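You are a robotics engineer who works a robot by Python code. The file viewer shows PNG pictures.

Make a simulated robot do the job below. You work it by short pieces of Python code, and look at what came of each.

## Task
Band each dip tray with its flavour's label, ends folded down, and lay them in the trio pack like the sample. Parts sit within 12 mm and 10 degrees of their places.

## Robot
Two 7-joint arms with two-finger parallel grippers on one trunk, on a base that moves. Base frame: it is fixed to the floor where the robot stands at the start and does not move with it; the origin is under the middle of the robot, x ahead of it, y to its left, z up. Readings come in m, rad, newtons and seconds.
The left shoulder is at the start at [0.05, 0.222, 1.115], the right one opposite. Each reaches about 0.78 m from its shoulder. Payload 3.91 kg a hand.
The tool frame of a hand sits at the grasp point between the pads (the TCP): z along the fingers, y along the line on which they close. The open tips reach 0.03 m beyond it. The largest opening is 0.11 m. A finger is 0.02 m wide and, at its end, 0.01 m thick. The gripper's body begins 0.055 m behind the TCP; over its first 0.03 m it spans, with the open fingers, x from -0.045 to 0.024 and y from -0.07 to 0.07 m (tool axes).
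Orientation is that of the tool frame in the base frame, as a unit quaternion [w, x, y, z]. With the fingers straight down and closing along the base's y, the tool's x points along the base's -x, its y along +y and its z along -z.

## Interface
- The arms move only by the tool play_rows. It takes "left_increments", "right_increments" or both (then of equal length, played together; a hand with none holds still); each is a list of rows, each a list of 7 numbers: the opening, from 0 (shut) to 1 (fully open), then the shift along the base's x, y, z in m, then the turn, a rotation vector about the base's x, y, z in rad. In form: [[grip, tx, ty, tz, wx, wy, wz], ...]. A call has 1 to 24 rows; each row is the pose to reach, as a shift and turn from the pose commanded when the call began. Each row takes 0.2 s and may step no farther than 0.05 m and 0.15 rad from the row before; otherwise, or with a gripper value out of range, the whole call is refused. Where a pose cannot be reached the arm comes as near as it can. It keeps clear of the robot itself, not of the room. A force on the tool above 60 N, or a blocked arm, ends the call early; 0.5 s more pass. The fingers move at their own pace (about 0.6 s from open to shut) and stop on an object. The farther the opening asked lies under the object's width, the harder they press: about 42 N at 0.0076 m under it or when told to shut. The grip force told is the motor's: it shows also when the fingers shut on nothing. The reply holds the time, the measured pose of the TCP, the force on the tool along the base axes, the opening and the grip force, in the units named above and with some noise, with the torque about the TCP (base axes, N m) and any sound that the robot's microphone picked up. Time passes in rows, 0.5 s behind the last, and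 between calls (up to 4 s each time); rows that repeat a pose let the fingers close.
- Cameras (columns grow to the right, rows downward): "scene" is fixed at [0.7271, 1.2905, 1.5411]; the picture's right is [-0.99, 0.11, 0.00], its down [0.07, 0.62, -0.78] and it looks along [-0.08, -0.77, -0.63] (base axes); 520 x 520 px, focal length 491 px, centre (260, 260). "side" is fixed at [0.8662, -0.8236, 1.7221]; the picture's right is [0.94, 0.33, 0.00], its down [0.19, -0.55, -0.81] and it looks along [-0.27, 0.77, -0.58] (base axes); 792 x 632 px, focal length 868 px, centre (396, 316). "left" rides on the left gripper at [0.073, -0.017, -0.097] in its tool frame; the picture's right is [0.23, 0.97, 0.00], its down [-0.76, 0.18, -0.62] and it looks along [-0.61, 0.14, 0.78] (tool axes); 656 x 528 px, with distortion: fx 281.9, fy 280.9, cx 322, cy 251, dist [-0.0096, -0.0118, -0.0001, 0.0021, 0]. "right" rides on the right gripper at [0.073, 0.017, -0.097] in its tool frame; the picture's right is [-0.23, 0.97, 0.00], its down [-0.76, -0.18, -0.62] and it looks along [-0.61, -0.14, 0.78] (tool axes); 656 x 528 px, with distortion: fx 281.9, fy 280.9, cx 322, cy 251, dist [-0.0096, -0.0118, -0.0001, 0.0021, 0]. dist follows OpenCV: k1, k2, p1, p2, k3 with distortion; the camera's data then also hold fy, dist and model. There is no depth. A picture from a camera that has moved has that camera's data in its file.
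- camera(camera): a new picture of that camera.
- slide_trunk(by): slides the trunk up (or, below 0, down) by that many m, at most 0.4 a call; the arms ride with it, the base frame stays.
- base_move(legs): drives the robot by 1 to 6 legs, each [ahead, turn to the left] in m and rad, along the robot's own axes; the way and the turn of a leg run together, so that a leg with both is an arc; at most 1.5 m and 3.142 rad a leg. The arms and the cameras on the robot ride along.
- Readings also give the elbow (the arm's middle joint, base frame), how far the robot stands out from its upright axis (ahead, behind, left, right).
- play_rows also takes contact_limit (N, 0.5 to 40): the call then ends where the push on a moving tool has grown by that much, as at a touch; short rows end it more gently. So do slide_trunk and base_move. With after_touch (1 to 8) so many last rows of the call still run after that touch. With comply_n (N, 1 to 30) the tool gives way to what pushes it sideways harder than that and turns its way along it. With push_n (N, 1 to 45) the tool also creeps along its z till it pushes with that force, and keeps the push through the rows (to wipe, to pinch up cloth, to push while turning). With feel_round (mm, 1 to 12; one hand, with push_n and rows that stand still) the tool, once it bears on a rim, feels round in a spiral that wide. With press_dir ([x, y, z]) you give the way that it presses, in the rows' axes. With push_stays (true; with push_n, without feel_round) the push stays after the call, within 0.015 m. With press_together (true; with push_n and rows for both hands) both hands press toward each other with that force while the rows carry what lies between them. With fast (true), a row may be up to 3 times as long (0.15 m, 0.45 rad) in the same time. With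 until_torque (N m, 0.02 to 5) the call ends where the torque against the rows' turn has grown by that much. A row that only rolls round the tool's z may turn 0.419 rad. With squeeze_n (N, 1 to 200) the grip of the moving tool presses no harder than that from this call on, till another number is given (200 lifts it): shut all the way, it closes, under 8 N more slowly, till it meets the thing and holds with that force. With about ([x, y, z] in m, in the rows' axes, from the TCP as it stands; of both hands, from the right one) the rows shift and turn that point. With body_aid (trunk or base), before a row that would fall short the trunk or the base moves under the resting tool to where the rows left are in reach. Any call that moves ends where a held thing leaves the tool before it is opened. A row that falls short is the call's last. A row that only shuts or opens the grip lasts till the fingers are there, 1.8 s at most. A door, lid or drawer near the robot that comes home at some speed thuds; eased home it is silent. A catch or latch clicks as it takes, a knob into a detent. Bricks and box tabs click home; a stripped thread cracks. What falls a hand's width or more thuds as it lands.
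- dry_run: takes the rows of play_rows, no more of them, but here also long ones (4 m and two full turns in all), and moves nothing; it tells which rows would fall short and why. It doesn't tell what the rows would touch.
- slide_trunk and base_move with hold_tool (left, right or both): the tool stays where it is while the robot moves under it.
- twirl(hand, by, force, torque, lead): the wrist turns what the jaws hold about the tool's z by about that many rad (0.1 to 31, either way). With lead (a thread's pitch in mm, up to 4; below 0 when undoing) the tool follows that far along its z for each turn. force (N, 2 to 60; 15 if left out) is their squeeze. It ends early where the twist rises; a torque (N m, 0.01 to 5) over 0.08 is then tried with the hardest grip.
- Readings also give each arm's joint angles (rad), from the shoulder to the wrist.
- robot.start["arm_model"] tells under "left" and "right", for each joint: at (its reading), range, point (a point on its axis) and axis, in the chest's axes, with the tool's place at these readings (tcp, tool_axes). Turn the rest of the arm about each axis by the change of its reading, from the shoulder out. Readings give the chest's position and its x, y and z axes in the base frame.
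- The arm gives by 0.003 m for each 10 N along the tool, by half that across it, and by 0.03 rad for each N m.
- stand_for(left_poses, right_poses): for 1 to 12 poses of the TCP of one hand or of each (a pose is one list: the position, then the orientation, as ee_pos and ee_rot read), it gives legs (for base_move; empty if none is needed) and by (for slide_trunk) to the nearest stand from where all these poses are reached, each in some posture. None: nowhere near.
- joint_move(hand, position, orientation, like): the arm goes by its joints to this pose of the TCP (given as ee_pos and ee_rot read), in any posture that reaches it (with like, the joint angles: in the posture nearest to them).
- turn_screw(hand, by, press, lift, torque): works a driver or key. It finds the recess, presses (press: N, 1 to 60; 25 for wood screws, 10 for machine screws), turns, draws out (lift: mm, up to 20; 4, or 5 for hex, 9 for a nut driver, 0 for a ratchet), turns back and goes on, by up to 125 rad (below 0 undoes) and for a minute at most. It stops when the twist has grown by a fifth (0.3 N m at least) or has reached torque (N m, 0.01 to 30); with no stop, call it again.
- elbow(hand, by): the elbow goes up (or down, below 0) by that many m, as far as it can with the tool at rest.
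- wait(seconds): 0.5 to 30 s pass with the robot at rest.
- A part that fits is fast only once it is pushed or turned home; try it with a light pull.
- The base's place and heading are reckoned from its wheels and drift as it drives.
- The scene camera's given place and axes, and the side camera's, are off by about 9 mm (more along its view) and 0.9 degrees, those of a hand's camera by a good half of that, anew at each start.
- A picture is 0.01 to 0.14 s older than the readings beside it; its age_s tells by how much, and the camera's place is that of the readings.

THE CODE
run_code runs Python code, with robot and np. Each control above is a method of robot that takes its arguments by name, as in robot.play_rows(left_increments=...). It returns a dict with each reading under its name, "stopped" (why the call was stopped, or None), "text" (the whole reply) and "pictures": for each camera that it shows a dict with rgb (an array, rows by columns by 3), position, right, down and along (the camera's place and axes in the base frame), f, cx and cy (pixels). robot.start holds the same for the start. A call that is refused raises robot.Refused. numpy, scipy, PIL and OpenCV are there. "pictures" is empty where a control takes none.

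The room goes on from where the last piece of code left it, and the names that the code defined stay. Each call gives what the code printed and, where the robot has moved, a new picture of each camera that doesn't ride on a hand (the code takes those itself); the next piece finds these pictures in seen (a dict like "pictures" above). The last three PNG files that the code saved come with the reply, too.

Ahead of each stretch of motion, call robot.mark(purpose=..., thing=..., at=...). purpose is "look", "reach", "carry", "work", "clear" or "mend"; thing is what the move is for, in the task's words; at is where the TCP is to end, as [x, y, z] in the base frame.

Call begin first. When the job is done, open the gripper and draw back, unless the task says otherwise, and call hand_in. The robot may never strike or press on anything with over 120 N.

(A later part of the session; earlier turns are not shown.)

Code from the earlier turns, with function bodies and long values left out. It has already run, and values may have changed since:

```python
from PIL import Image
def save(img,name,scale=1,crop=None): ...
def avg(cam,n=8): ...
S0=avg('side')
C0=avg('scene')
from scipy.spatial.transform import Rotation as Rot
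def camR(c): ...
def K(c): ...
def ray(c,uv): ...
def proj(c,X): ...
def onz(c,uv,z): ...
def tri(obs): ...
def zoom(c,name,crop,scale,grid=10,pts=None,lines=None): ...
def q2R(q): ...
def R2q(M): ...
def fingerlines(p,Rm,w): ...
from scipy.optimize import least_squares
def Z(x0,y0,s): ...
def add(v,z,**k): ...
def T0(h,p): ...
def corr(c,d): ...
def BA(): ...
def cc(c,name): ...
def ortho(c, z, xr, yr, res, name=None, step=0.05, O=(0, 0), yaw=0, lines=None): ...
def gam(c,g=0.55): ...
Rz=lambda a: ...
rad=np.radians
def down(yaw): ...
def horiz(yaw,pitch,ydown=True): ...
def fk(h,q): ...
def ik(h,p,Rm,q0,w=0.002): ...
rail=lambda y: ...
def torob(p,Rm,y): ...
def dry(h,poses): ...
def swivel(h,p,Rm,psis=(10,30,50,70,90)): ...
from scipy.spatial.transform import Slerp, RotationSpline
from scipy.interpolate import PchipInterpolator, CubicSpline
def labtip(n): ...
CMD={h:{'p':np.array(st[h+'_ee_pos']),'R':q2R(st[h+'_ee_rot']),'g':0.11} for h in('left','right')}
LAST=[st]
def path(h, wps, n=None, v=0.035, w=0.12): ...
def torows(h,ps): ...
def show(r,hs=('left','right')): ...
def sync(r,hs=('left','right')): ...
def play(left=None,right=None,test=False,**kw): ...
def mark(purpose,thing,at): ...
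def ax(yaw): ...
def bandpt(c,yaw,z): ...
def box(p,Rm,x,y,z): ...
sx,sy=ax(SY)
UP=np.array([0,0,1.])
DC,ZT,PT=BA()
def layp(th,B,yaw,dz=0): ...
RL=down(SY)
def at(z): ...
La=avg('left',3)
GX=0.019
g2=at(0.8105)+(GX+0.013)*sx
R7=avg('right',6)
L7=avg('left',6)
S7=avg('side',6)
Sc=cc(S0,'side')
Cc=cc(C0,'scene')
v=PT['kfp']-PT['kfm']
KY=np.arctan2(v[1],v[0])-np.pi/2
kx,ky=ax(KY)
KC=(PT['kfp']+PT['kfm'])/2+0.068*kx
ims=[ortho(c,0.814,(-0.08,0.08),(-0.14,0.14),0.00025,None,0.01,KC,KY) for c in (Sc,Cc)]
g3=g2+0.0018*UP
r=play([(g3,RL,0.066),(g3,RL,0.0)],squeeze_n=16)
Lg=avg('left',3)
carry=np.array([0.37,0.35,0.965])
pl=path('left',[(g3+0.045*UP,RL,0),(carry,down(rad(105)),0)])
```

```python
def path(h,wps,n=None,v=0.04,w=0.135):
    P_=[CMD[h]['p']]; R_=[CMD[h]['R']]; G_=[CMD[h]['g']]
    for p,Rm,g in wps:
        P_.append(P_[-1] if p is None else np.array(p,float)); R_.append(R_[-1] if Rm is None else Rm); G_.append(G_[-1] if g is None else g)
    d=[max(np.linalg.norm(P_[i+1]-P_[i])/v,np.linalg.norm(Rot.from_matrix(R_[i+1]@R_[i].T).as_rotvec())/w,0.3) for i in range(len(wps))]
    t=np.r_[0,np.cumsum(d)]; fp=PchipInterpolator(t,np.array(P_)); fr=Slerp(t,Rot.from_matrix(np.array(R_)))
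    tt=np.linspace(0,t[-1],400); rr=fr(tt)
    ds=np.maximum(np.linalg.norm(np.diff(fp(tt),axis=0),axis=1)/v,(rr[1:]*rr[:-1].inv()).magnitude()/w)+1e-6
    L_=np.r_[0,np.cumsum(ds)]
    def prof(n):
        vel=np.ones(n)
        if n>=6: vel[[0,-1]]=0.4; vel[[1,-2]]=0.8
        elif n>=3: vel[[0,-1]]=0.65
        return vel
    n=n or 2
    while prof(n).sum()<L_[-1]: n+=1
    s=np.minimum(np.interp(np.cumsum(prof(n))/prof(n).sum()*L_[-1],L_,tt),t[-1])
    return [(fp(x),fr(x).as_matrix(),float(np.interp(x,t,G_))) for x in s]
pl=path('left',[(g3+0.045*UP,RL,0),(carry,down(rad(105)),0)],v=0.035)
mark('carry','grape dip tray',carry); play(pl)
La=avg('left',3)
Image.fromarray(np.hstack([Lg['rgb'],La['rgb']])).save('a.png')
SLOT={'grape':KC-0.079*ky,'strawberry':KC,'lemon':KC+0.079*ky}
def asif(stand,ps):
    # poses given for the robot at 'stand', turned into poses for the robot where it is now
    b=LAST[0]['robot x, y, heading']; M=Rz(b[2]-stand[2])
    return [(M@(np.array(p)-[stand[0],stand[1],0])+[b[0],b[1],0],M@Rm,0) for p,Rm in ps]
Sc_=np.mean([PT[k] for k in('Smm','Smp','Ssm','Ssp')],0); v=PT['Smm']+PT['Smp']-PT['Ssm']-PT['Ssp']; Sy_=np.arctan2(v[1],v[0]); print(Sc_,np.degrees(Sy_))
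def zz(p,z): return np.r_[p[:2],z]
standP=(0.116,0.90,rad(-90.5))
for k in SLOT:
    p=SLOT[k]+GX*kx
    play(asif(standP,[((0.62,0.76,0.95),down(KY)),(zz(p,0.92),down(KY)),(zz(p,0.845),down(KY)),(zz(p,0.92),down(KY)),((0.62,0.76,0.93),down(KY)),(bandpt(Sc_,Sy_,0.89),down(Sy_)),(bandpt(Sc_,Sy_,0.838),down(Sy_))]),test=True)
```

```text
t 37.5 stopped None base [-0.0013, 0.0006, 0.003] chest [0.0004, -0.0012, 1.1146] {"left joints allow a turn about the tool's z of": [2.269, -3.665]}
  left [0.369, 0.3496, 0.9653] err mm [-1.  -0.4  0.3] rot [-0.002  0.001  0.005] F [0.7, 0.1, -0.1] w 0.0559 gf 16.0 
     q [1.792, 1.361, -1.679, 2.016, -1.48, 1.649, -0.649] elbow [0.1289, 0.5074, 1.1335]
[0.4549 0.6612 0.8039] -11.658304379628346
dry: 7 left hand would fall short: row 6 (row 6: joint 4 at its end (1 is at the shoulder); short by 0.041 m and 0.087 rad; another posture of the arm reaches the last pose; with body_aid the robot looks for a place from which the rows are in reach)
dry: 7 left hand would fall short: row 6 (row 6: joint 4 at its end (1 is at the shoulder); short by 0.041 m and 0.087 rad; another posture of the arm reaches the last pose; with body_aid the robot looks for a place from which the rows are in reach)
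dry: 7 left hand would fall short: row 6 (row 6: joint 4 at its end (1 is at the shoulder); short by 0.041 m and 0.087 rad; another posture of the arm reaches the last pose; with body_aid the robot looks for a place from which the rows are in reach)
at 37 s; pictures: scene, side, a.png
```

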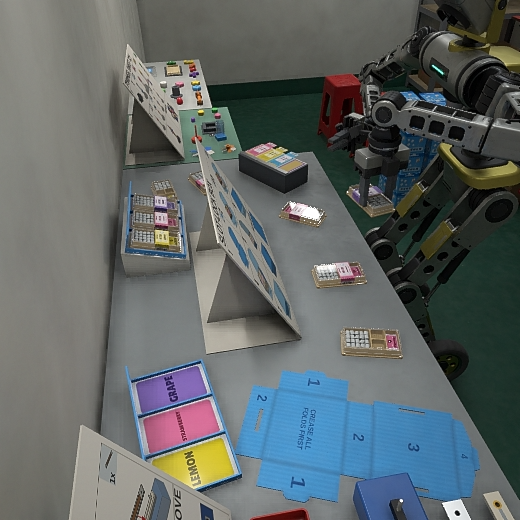

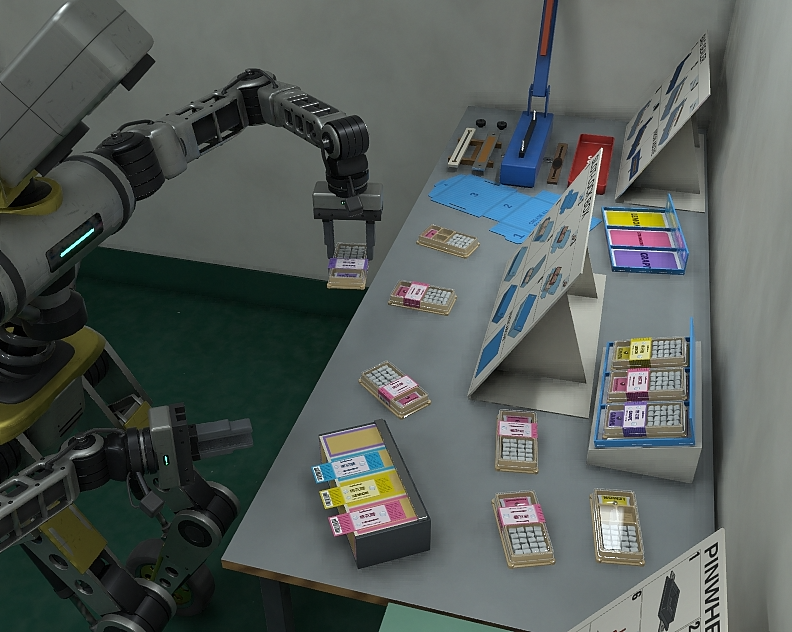

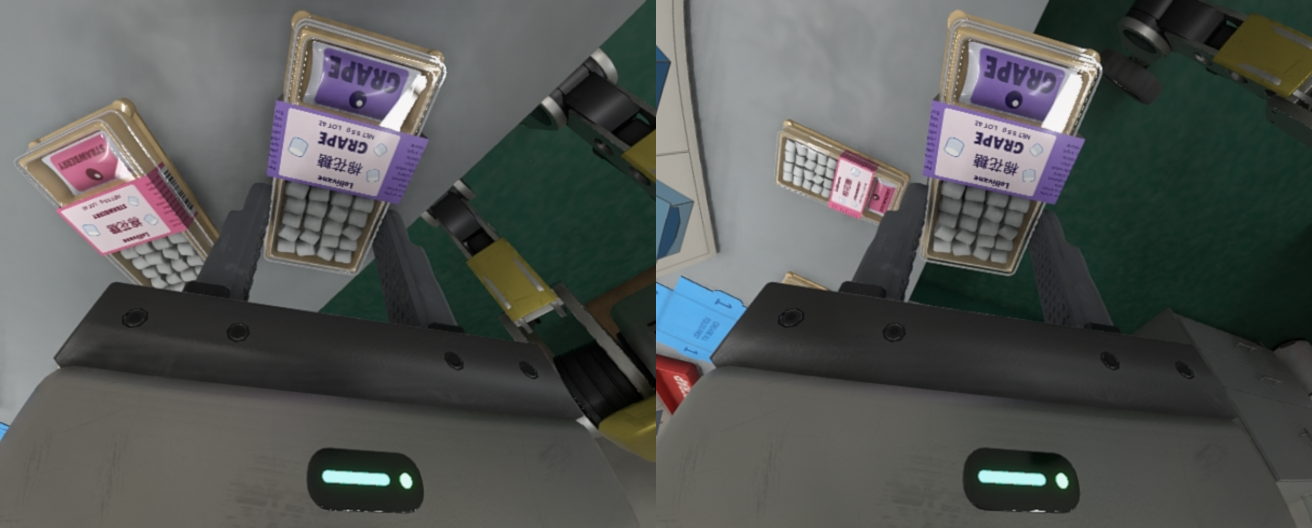

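```python
standP=(0.112,0.96,rad(-87.5))
p=SLOT['grape']+GX*kx
play(asif(standP,[((0.62,0.76,0.95),down(KY)),(zz(p,0.92),down(KY)),(zz(p,0.845),down(KY)),(zz(p,0.92),down(KY)),((0.62,0.74,0.90),down(KY)),(bandpt(Sc_,Sy_,0.875),down(Sy_)),(bandpt(Sc_,Sy_,0.838),down(Sy_))]),test=True)
def drive(legs,purpose,thing):
    b=np.array(LAST[0]['robot x, y, heading']); x,y,h=b
    for s,a in legs:
        c=s*np.sinc(a/2/np.pi); x+=c*np.cos(h+a/2); y+=c*np.sin(h+a/2); h+=a
    mark(purpose,thing,Rz(h-b[2])@(CMD['left']['p']-[b[0],b[1],0])+[x,y,0])
    r=robot.base_move(legs=[[float(s),float(a)] for s,a in legs])
    b2=np.array(r['robot x, y, heading']); M=Rz(b2[2]-b[2])
    for hh in CMD: CMD[hh]['p']=M@(CMD[hh]['p']-[b[0],b[1],0])+[b2[0],b2[1],0]; CMD[hh]['R']=M@CMD[hh]['R']
    print('aim',np.round([x,y,h],3)); show(r); return r
r=drive([[0.17,-1.63]],'carry','grape dip tray')
L9=avg('left',4); S9=avg('side',4); C9=avg('scene',4)
names=[n for n in PT if n[0] in 'bdckmypS' or n.startswith('sh') or n=='tc']
LM=np.array([PT[n] for n in names])
zoom(L9,'a.png',(0,0,656,400),2,20,pts=proj(cc(L9,'left'),LM))
```

```text
dry: 7 every row is in reach
aim [ 0.103 -0.11  -1.627]
t 42.1 stopped None base [0.1025, -0.1121, -1.587] chest [0.1033, -0.11, 1.1161] {}
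  left [0.4472, -0.485, 0.9647] err mm [ 2.5  5.  -0.3] rot [0.002 0.002 0.008] F [0.7, -0.2, 0.4] w 0.0559 gf 15.7 
     q [1.791, 1.361, -1.679, 2.016, -1.482, 1.648, -0.648] elbow [0.611, -0.2452, 1.1328]
  right [0.0276, -0.463, 0.8897] err mm [ 2.5  4.  -0.3] rot [-0.003 -0.002 -0.006] F [0.3, -0.9, -0.6] w 0.0161 gf 0.2 
     q [0.45, 0.981, -1.389, 2.332, -1.042, -0.717, 0.143] elbow [-0.3594, -0.2337, 0.9545]
at 42 s; pictures: scene, side, a.png
```

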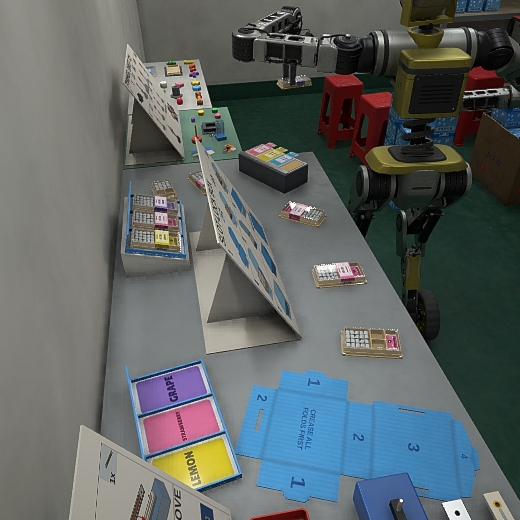

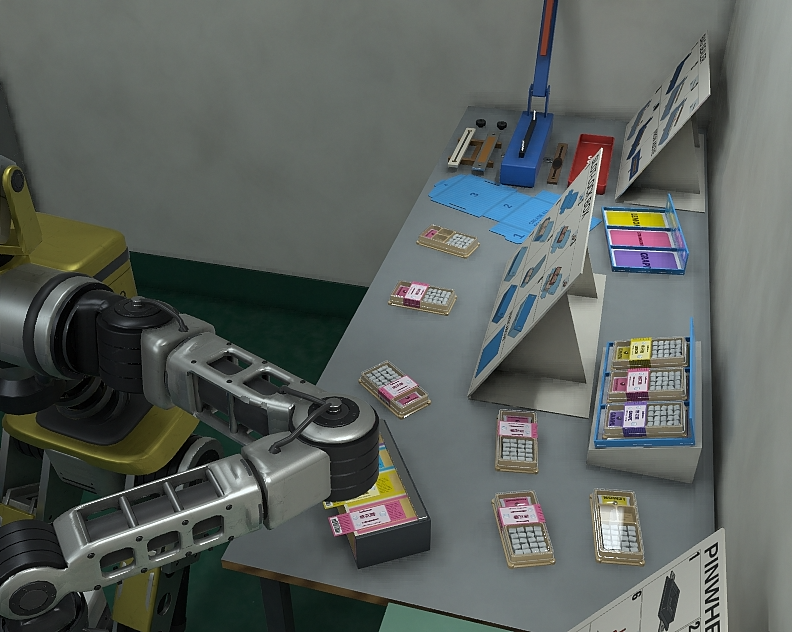

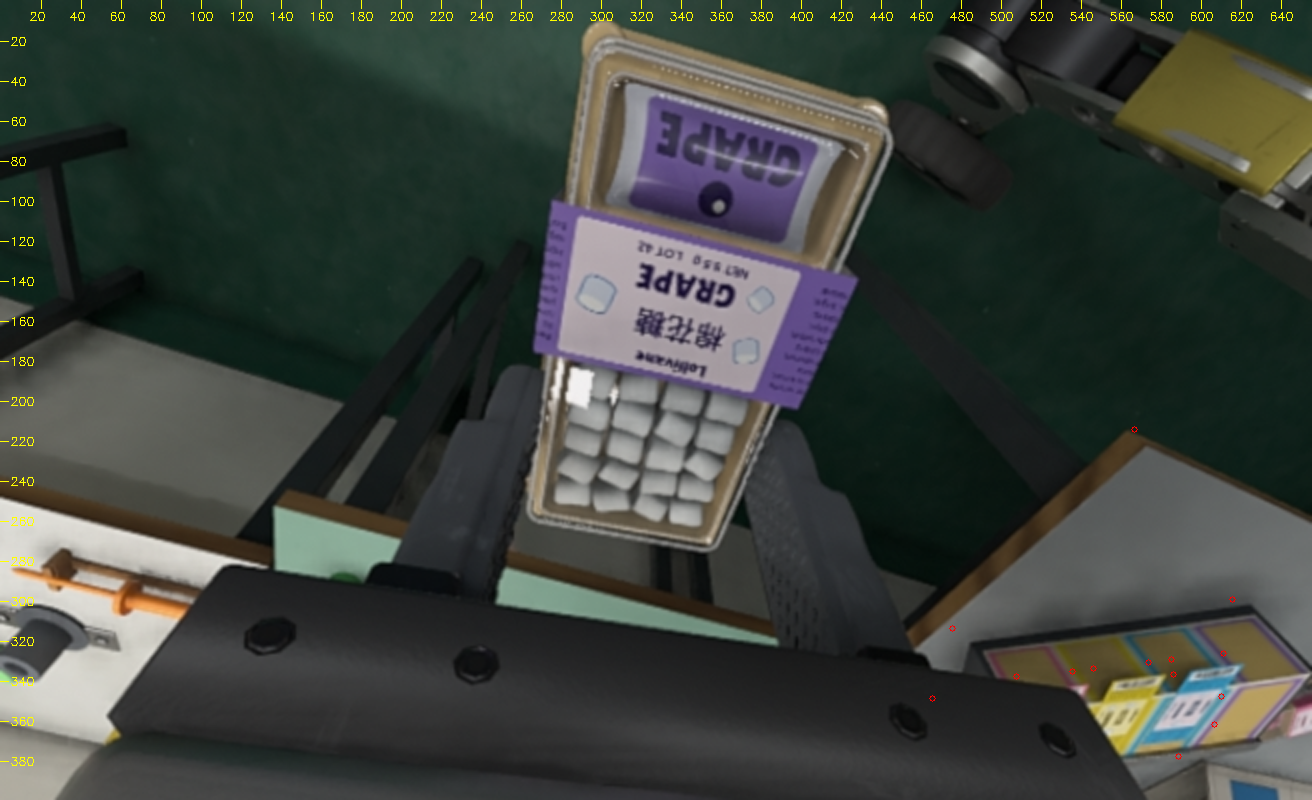

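```python
ODO=np.zeros(3)   # true = Rz(a)@reading + (x,y)
def W(p,o=None):
    o=ODO if o is None else o; return Rz(o[2])@np.array(p,float)+[o[0],o[1],0]
def toR(p): return Rz(-ODO[2])@(np.array(p,float)-[ODO[0],ODO[1],0])
def toRR(M): return Rz(-ODO[2])@M
def cw(c,name,o=None):
    o=ODO if o is None else o; d=cc(c,name); d['position']=W(d['position'],o)
    for k in('right','down','along'): d[k]=Rz(o[2])@d[k]
    return d
def truebase(o=None):
    o=ODO if o is None else o; b=LAST[0]['robot x, y, heading']; return np.r_[W([b[0],b[1],0],o)[:2],b[2]+o[2]]
def locate(obs):
    def f(o): return np.concatenate([(proj(cw(c,nm,o),[PT[k] for k in d])-np.array([z(*p) for p in d.values()])).ravel() for c,nm,z,d in obs])
    s=least_squares(f,ODO,loss='soft_l1',x_scale=0.001); print('odo',s.x,'res',s.fun.round(1),'true base',truebase(s.x),np.degrees(truebase(s.x)[2])); return s.x
ODO=locate([(L9,'left',Z(0,0,2),dict(tc=(1146,446),dfm=(972,645),dfp=(1253,604),btp=(1243,665),btm=(1190,670),ytp=(1165,677),ytm=(1108,683)))])
b=truebase(); Rb=Rz(b[2]); pb=np.r_[b[:2],0]
r=LAST[0]
ls=box(pb,Rb,(-0.15,-0.02),(-.17,.17),(0.70,0.80))+fingerlines(W(r['left_ee_pos']),Rz(ODO[2])@q2R(r['left_ee_rot']),0.056)
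zoom(gam(C9),'a.png',(250,0,520,350),4,20,lines=[proj(Cc,l) for l in ls])
```

```text
odo [ 0.0011 -0.0032 -0.0439] res [-0.8  3.4  0.9 -1.6 -1.1  1.2 -1.  -0.8 -0.2  0.1  0.9 -1.3  2.4 -1.2] true base [ 0.0986 -0.1197 -1.6309] -93.44330369405068
at 42 s; pictures: a.png
```

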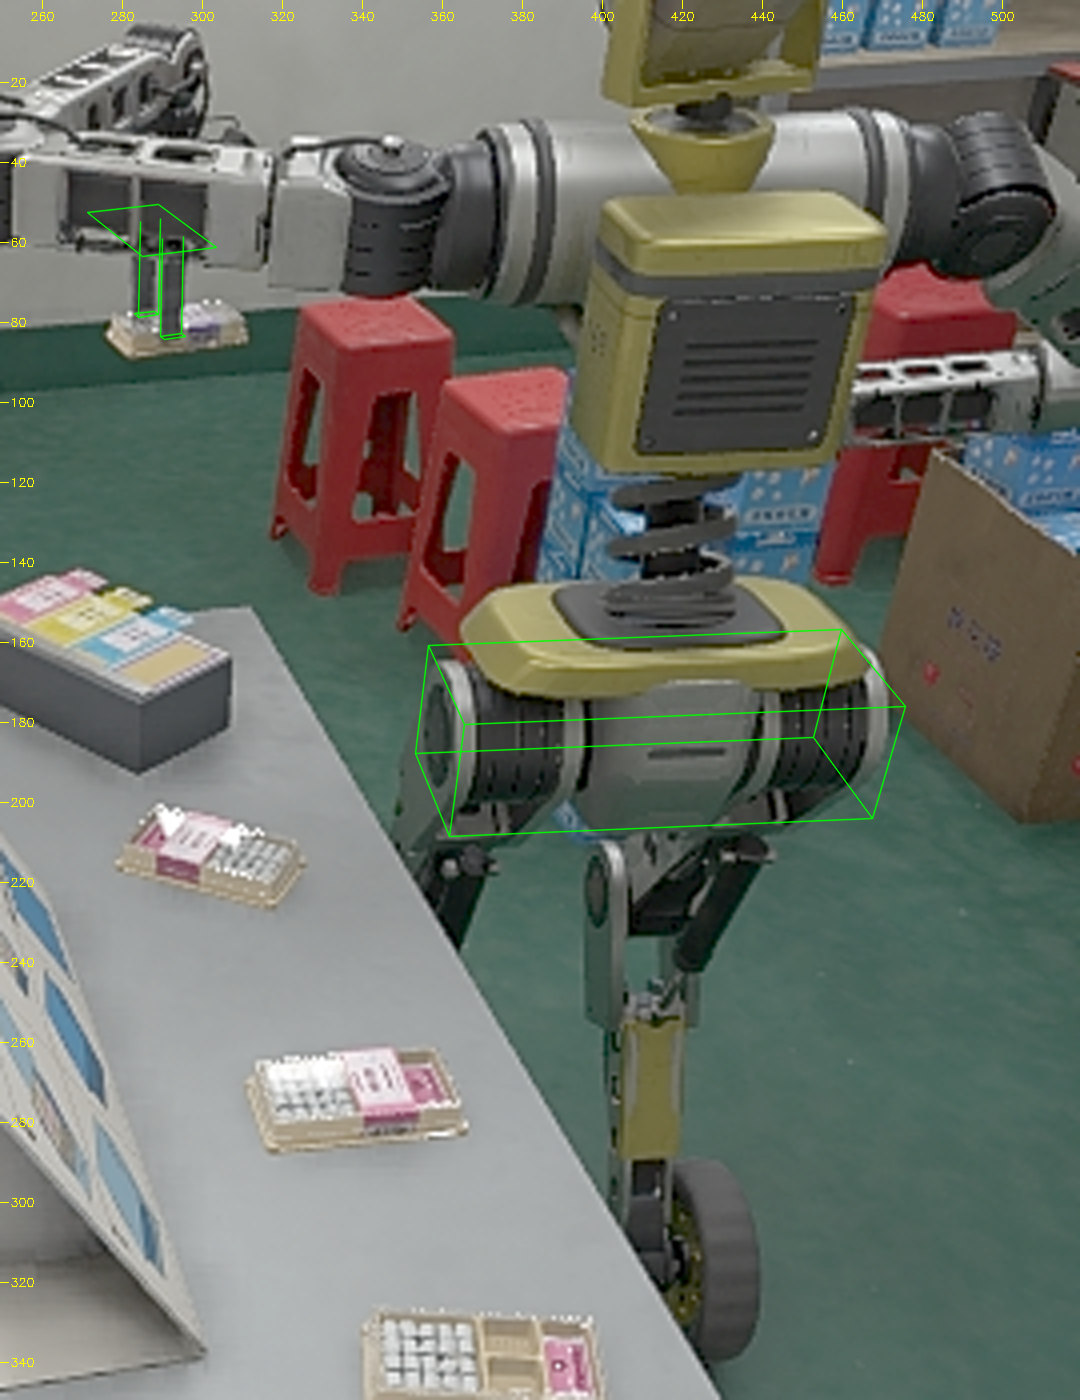

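```python
r=drive([[-0.78,0.076]],'carry','grape dip tray')
L10=avg('left',4); S10=avg('side',4); C10=avg('scene',4)
zoom(L10,'a.png',(0,0,656,400),2,20,pts=proj(cw(L10,'left'),LM))
print(truebase())
```

```text
aim [ 0.086  0.668 -1.511]
t 46.1 stopped None base [0.091, 0.6646, -1.517] chest [0.0899, 0.664, 1.1147] {}
  left [0.4594, 0.3148, 0.9652] err mm [0.6 3.3 0.2] rot [-0.001  0.004  0.007] F [0.7, 1.3, 0.4] w 0.0559 gf 15.9 
     q [1.791, 1.363, -1.677, 2.016, -1.482, 1.648, -0.648] elbow [0.6083, 0.5629, 1.1305]
  right [0.039, 0.3062, 0.89] err mm [0.4 1.  0. ] rot [-0.005 -0.001 -0.007] F [0.3, -0.1, 0.4] w 0.0161 gf 0.1 
     q [0.45, 0.981, -1.389, 2.332, -1.042, -0.717, 0.143] elbow [-0.3598, 0.5068, 0.9531]
[ 0.1211  0.6567 -1.5609]
at 46 s; pictures: scene, side, a.png
```

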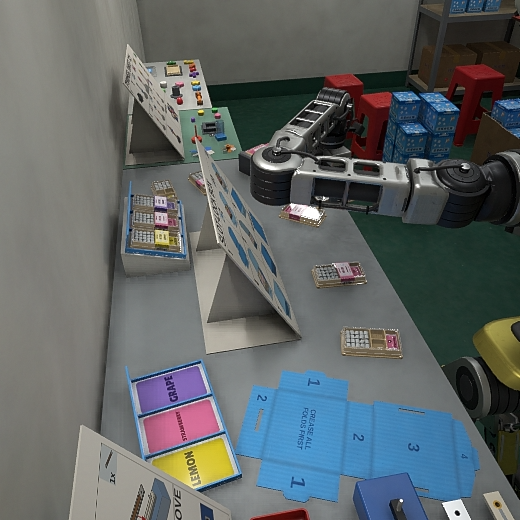

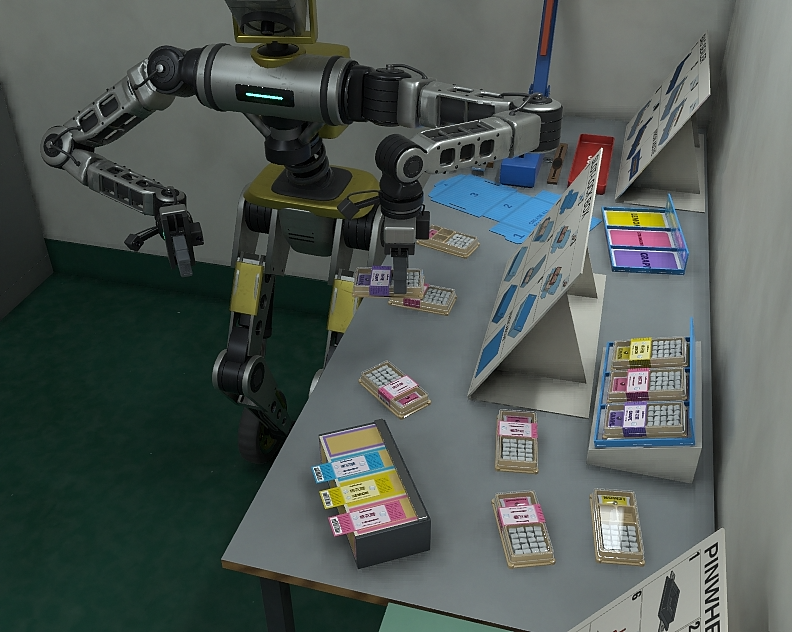

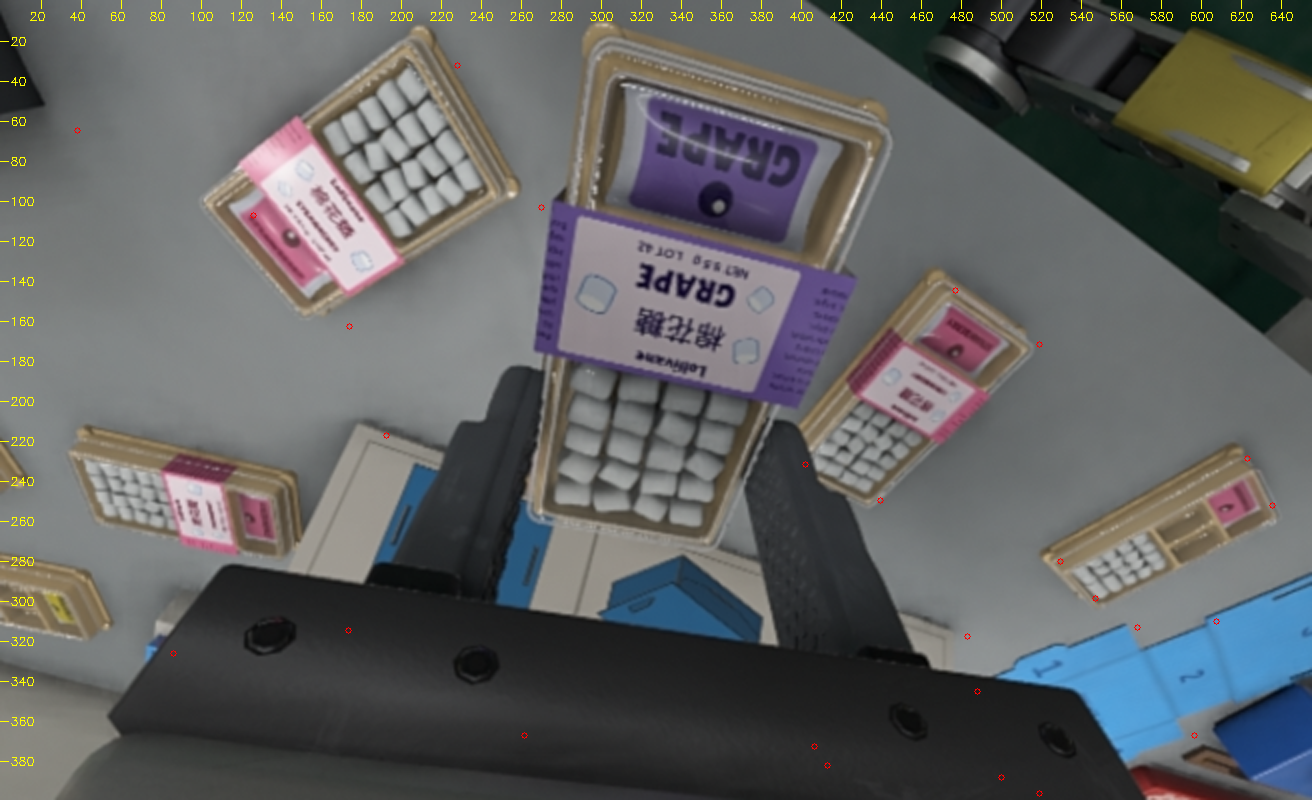

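```python
ODO=locate([(L10,'left',Z(0,0,2),dict(b1a=(422,38),b1d=(509,187),dbp=(45,104),cfm=(357,424),b2sm=(936,277),Ssm=(1236,451),Smm=(1047,556),sh1=(1126,624),sh3=(1204,616),cfp=(948,629)))])
def arcto(b,t):
    d=np.array(t[:2])-b[:2]; c=np.linalg.norm(d); ang=np.arctan2(d[1],d[0])
    e=(ang-b[2]+np.pi)%(2*np.pi)-np.pi; sg=1
    if abs(e)>np.pi/2: e=(e+2*np.pi)%(2*np.pi)-np.pi; sg=-1
    return [sg*c/np.sinc(e/np.pi),2*e]
print(arcto(truebase(),(0.108,0.945)))
```

```text
odo [ 0.004   0.0075 -0.0376] res [ 0.5  0.1  1.1 -0.3 -1.2  1.9  1.  -1.2 -0.3 -1.1 -1.1 -0.2 -0.9 -0.6 -0.8 -0.7 -0.1  0.3  2.4  0.9] true base [ 0.1199  0.6682 -1.5546] -89.07095966536708
[np.float64(-0.2770769455998726), np.float64(0.05379105621176805)]
at 46 s; pictures: none, as the robot has not moved
```

```python
r=drive([arcto(truebase(),(0.108,0.945))],'carry','grape dip tray'); sync(r)
def wp(p,Rm,g): return (toR(p),toRR(Rm),g)
pg=SLOT['grape']+GX*kx
pl=path('left',[wp((0.61,0.745,0.955),down(KY),0),wp((0.76,0.755,0.93),down(KY),0),wp(zz(pg,0.893),down(KY),0)],v=0.035)
print(truebase())
if not r['stopped'] and play(pl,test=True):
    mark('carry','grape dip tray',pl[-1][0]); play(pl)
L11=avg('left',4); S11=avg('side',4); C11=avg('scene',4)
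zoom(L11,'a.png',(0,0,656,400),2,20,pts=proj(cw(L11,'left'),LM))
ortho(cw(L11,'left'),0.814,(-0.09,0.09),(-0.15,0.14),0.00025,'b.png',0.01,KC,KY)
```

```text
aim [ 0.069  0.941 -1.463]
t 47.9 stopped None base [0.0627, 0.9402, -1.468] chest [0.0643, 0.9411, 1.1161] {}
  left [0.4518, 0.6114, 0.966] err mm [4.4 5.8 1. ] rot [-0.003  0.004  0.015] F [-0.2, 1.2, 0.6] w 0.0559 gf 16.1 
     q [1.791, 1.363, -1.677, 2.018, -1.482, 1.646, -0.648] elbow [0.5854, 0.8658, 1.1288]
  right [0.0335, 0.5801, 0.8899] err mm [ 5.6  1.5 -0.1] rot [-0.006 -0.003 -0.002] F [0.1, -0.8, 0.5] w 0.0161 gf 0.1 
     q [0.45, 0.981, -1.389, 2.332, -1.042, -0.717, 0.143] elbow [-0.3785, 0.7593, 0.9523]
[ 0.102   0.9447 -1.5056]
dry: 15 every row is in reach
t 51.4 stopped None base [0.0627, 0.9401, -1.468] chest [0.0651, 0.94, 1.1145] {"left joints allow a turn about the tool's z of": [0.698, -5.236]}
  left [0.8317, 0.7484, 0.8918] err mm [ 1.7 -0.3 -1.2] rot [-0.002 -0.002 -0.005] F [0.6, 0.0, -0.2] w 0.0559 gf 15.7 
     q [1.644, 1.496, -1.843, 0.686, -1.412, 1.449, -2.234] elbow [0.5899, 0.9035, 1.1162]
at 51 s; pictures: scene, side, a.png, b.png
```

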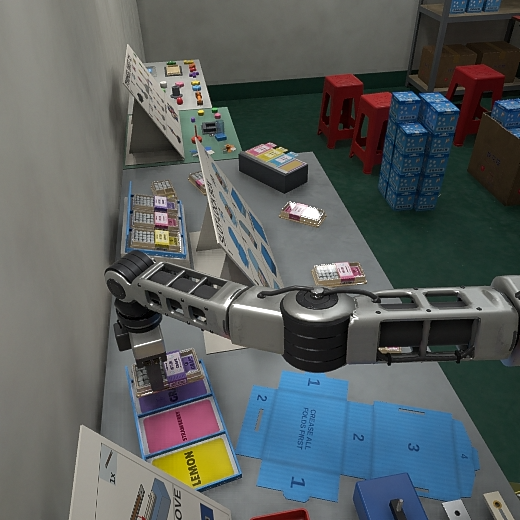

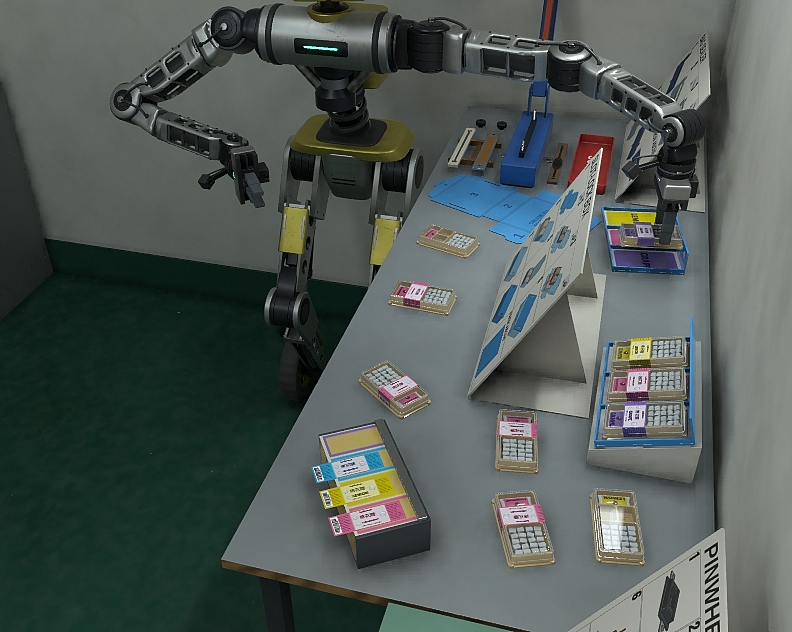

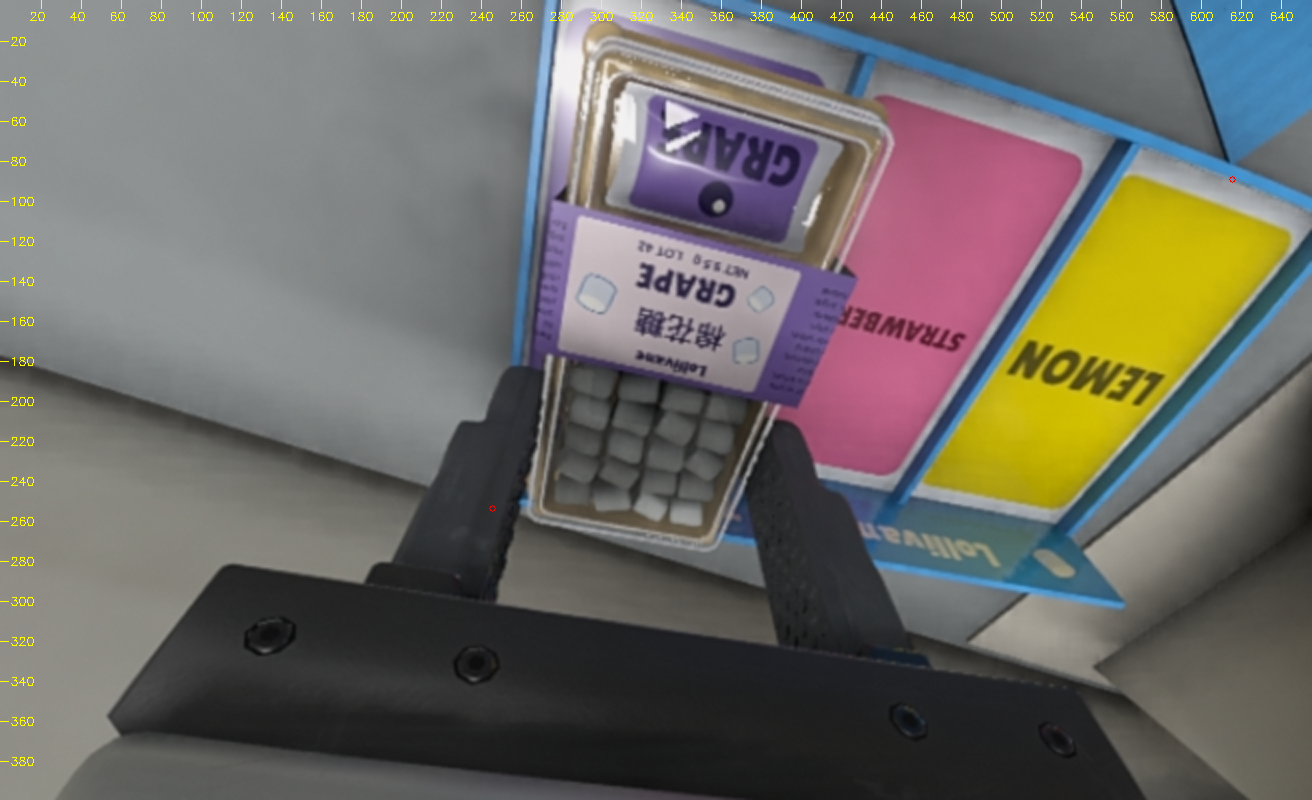

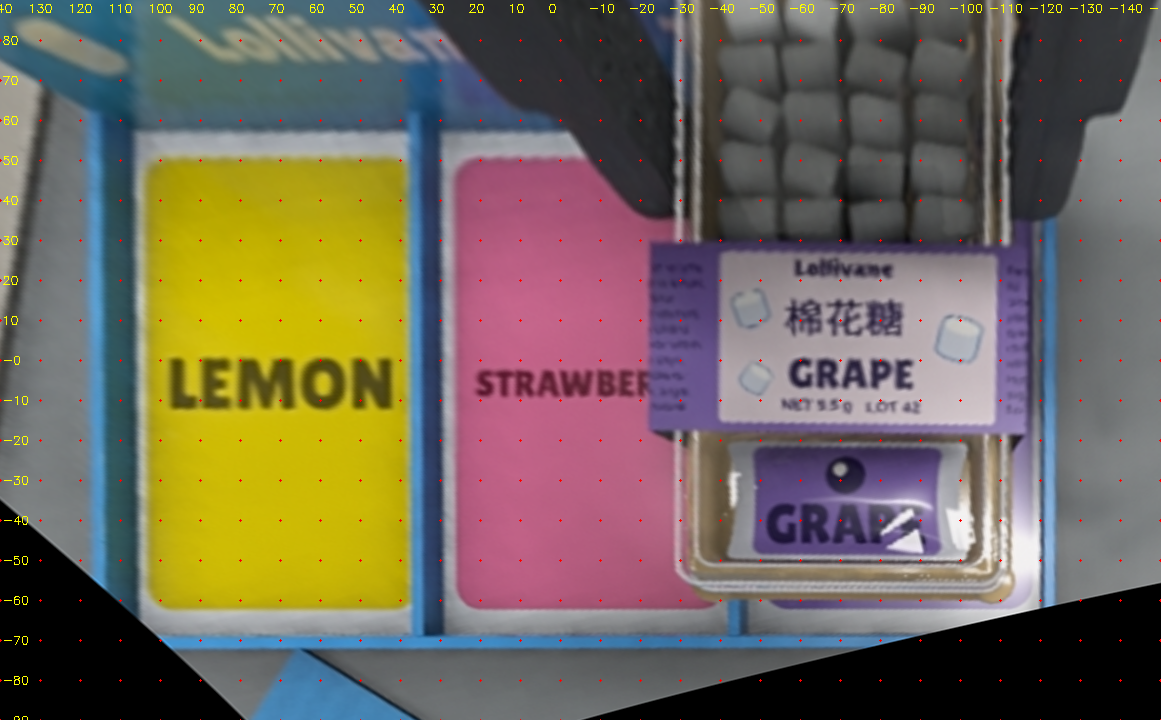

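```python
zt=LAST[0]['left_ee_pos'][2]-0.0213
ims=[ortho(c,zt,(-0.08,0.08),(-0.05,0.05),0.00025,None,0.01,SLOT['grape'],KY) for c in (cw(L11,'left'),cc(S11,'side'),cc(C11,'scene'))]
Image.fromarray(np.hstack(ims)).save('a.png')
```

```text
at 51 s; pictures: a.png
```

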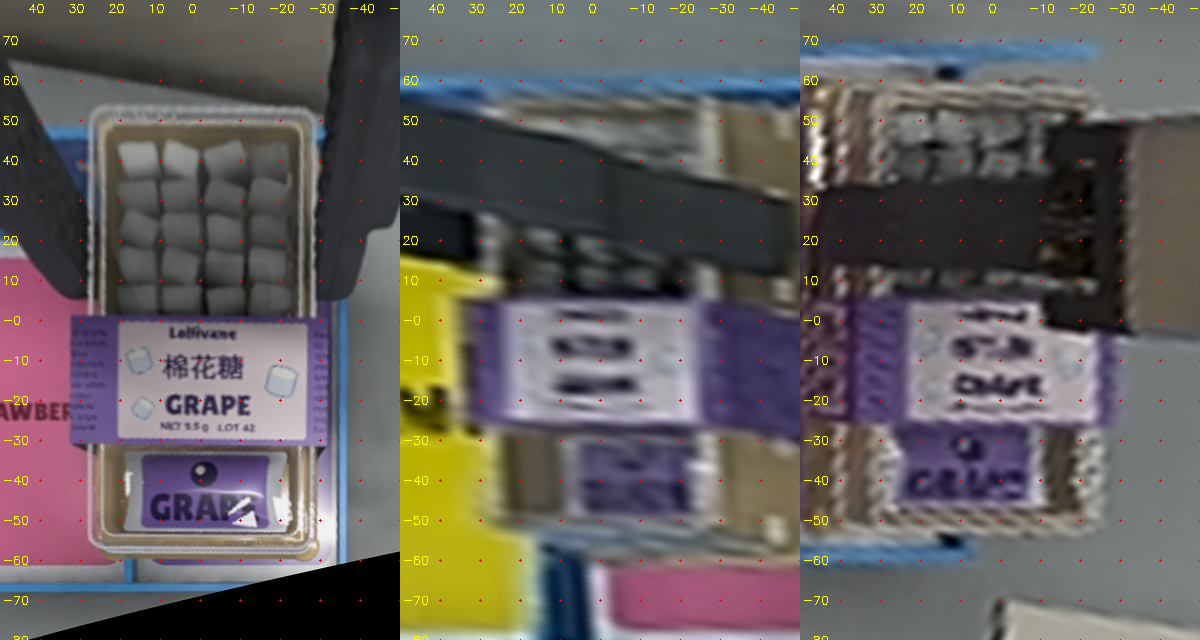

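```python
ODO[:2]+=(0.0015*kx+0.0035*ky)[:2]
mark('carry','grape dip tray',toR(zz(pg,0.8455)))
play(path('left',[wp(zz(pg,0.875),down(KY),0),wp(zz(pg,0.859),down(KY),0)],n=3))
r=play(path('left',[wp(zz(pg,0.8435),down(KY),0)],n=4),contact_limit=3)
L12=avg('left',4); zoom(L12,'a.png',(150,0,656,330),2,20)
```

```text
t 52.4 stopped None base [0.0627, 0.9401, -1.468] chest [0.0652, 0.9399, 1.1146] {"left joints allow a turn about the tool's z of": [0.698, -5.236]}
  left [0.8302, 0.7439, 0.8576] err mm [ 0.7 -1.  -1.4] rot [-0.002 -0.    -0.003] F [-0.6, -1.3, -0.9] w 0.0559 gf 16.7 
     q [1.508, 1.45, -1.883, 0.635, -1.267, 1.344, -2.26] elbow [0.5894, 0.8926, 1.106]
t 53.8 stopped stopped in row 4 (left hand): the force on the tool changed by as much as was asked; the commanded pose now lies on the row's line, as far along as the tool got base [0.0627, 0.9401, -1.468] chest [0.065, 0.9399, 1.1145] {"left joints allow a turn about the tool's z of": [0.698, -5.236], 'stopped in row 4 (left hand)': "the force on the tool changed by as much as was asked; the commanded pose now lies on the row's line, as far along as the tool got"}
  left [0.8315, 0.744, 0.8473] err mm [ 2.  -0.9  3.8] rot [-0.002 -0.    -0.005] F [0.2, 0.0, 0.4] w 0.0559 gf 15.8 
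     q [1.457, 1.433, -1.89, 0.616, -1.218, 1.312, -2.276] elbow [0.5877, 0.8876, 1.1043]
at 54 s; pictures: scene, side, a.png
```

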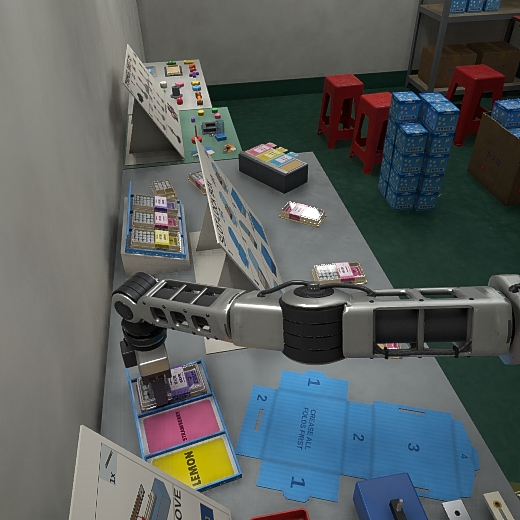

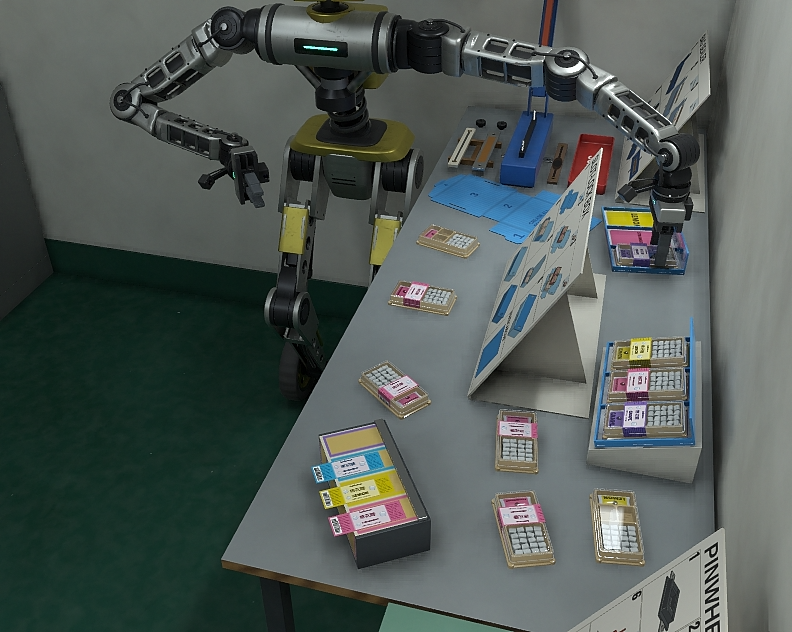

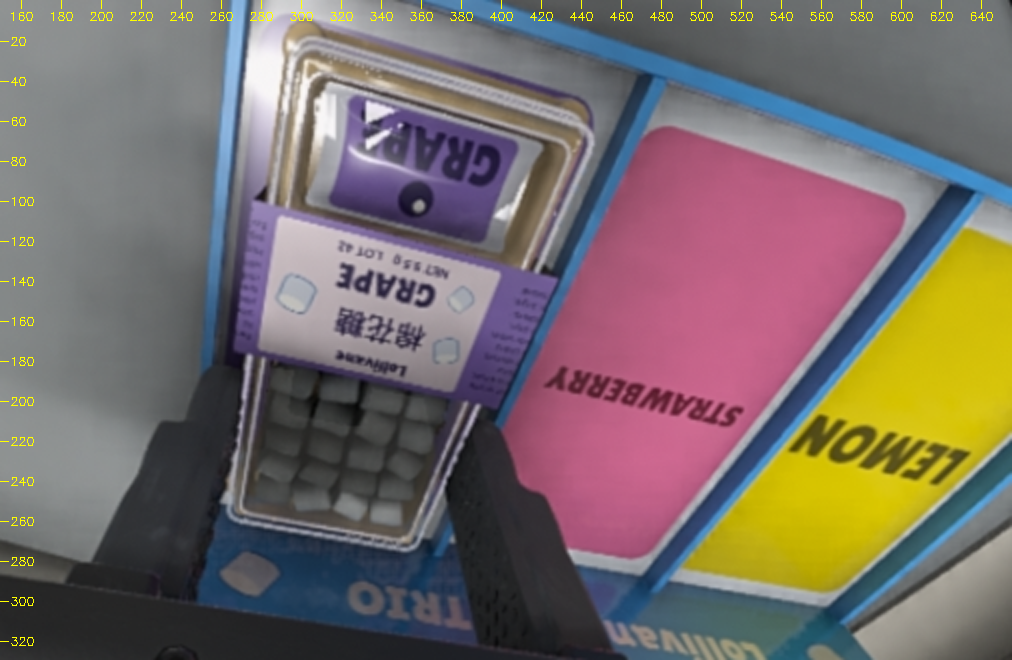

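```python
p0=CMD['left']['p'].copy(); R0c=CMD['left']['R']
hs=bandpt(Sc_,Sy_,0.872)
CMD['left']['g']=0.067
pl0=[(p0,R0c,0.067)]
pl=path('left',[(p0+0.03*UP,R0c,0.067),wp((0.76,0.75,0.895),down(KY),0.075),wp((0.60,0.725,0.888),down(rad(5)),0.085),wp(hs,down(Sy_),0.085)])
if play(pl0+pl,test=True):
    mark('clear','grape dip tray',pl[1][0]); play(pl0+pl[:2])
    mark('reach','strawberry dip tray',pl[-1][0]); play(pl[2:])
L13=avg('left',4); C13=avg('scene',6)
ortho(cw(L13,'left'),0.8195,(-0.08,0.08),(-0.06,0.06),0.0002,'a.png',0.01,Sc_,Sy_)
ortho(cc(C13,'scene'),0.8245,(-0.08,0.08),(-0.14,0.14),0.00025,'b.png',0.01,KC,KY)
zoom(L13,'c.png',(0,0,656,400),2,20,pts=proj(cw(L13,'left'),LM))
```

```text
dry: 15 every row is in reach
t 55.3 stopped None base [0.0627, 0.9401, -1.468] chest [0.065, 0.9399, 1.1145] {"left joints allow a turn about the tool's z of": [0.698, -5.061]}
  left [0.8184, 0.7492, 0.8848] err mm [-0.9  1.4 -0.5] rot [-0.001 -0.     0.001] F [-0.3, 0.2, -0.3] w 0.0699 gf 0.1 
     q [1.616, 1.552, -1.808, 0.813, -1.436, 1.431, -2.161] elbow [0.5889, 0.9204, 1.1135]
t 58.1 stopped None base [0.0627, 0.9401, -1.468] chest [0.0651, 0.9399, 1.114] {"left joints allow a turn about the tool's z of": [1.92, -3.84]}
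  left [0.4117, 0.6671, 0.8701] err mm [-2.  -1.3 -1.9] rot [-0.    -0.006  0.006] F [0.2, -0.3, -0.9] w 0.0856 gf 0.0 
     q [1.588, 1.447, -1.812, 2.288, -1.723, 1.405, -0.984] elbow [0.5883, 0.8871, 1.1114]
at 58 s; pictures: scene, side, a.png, b.png, c.png
```

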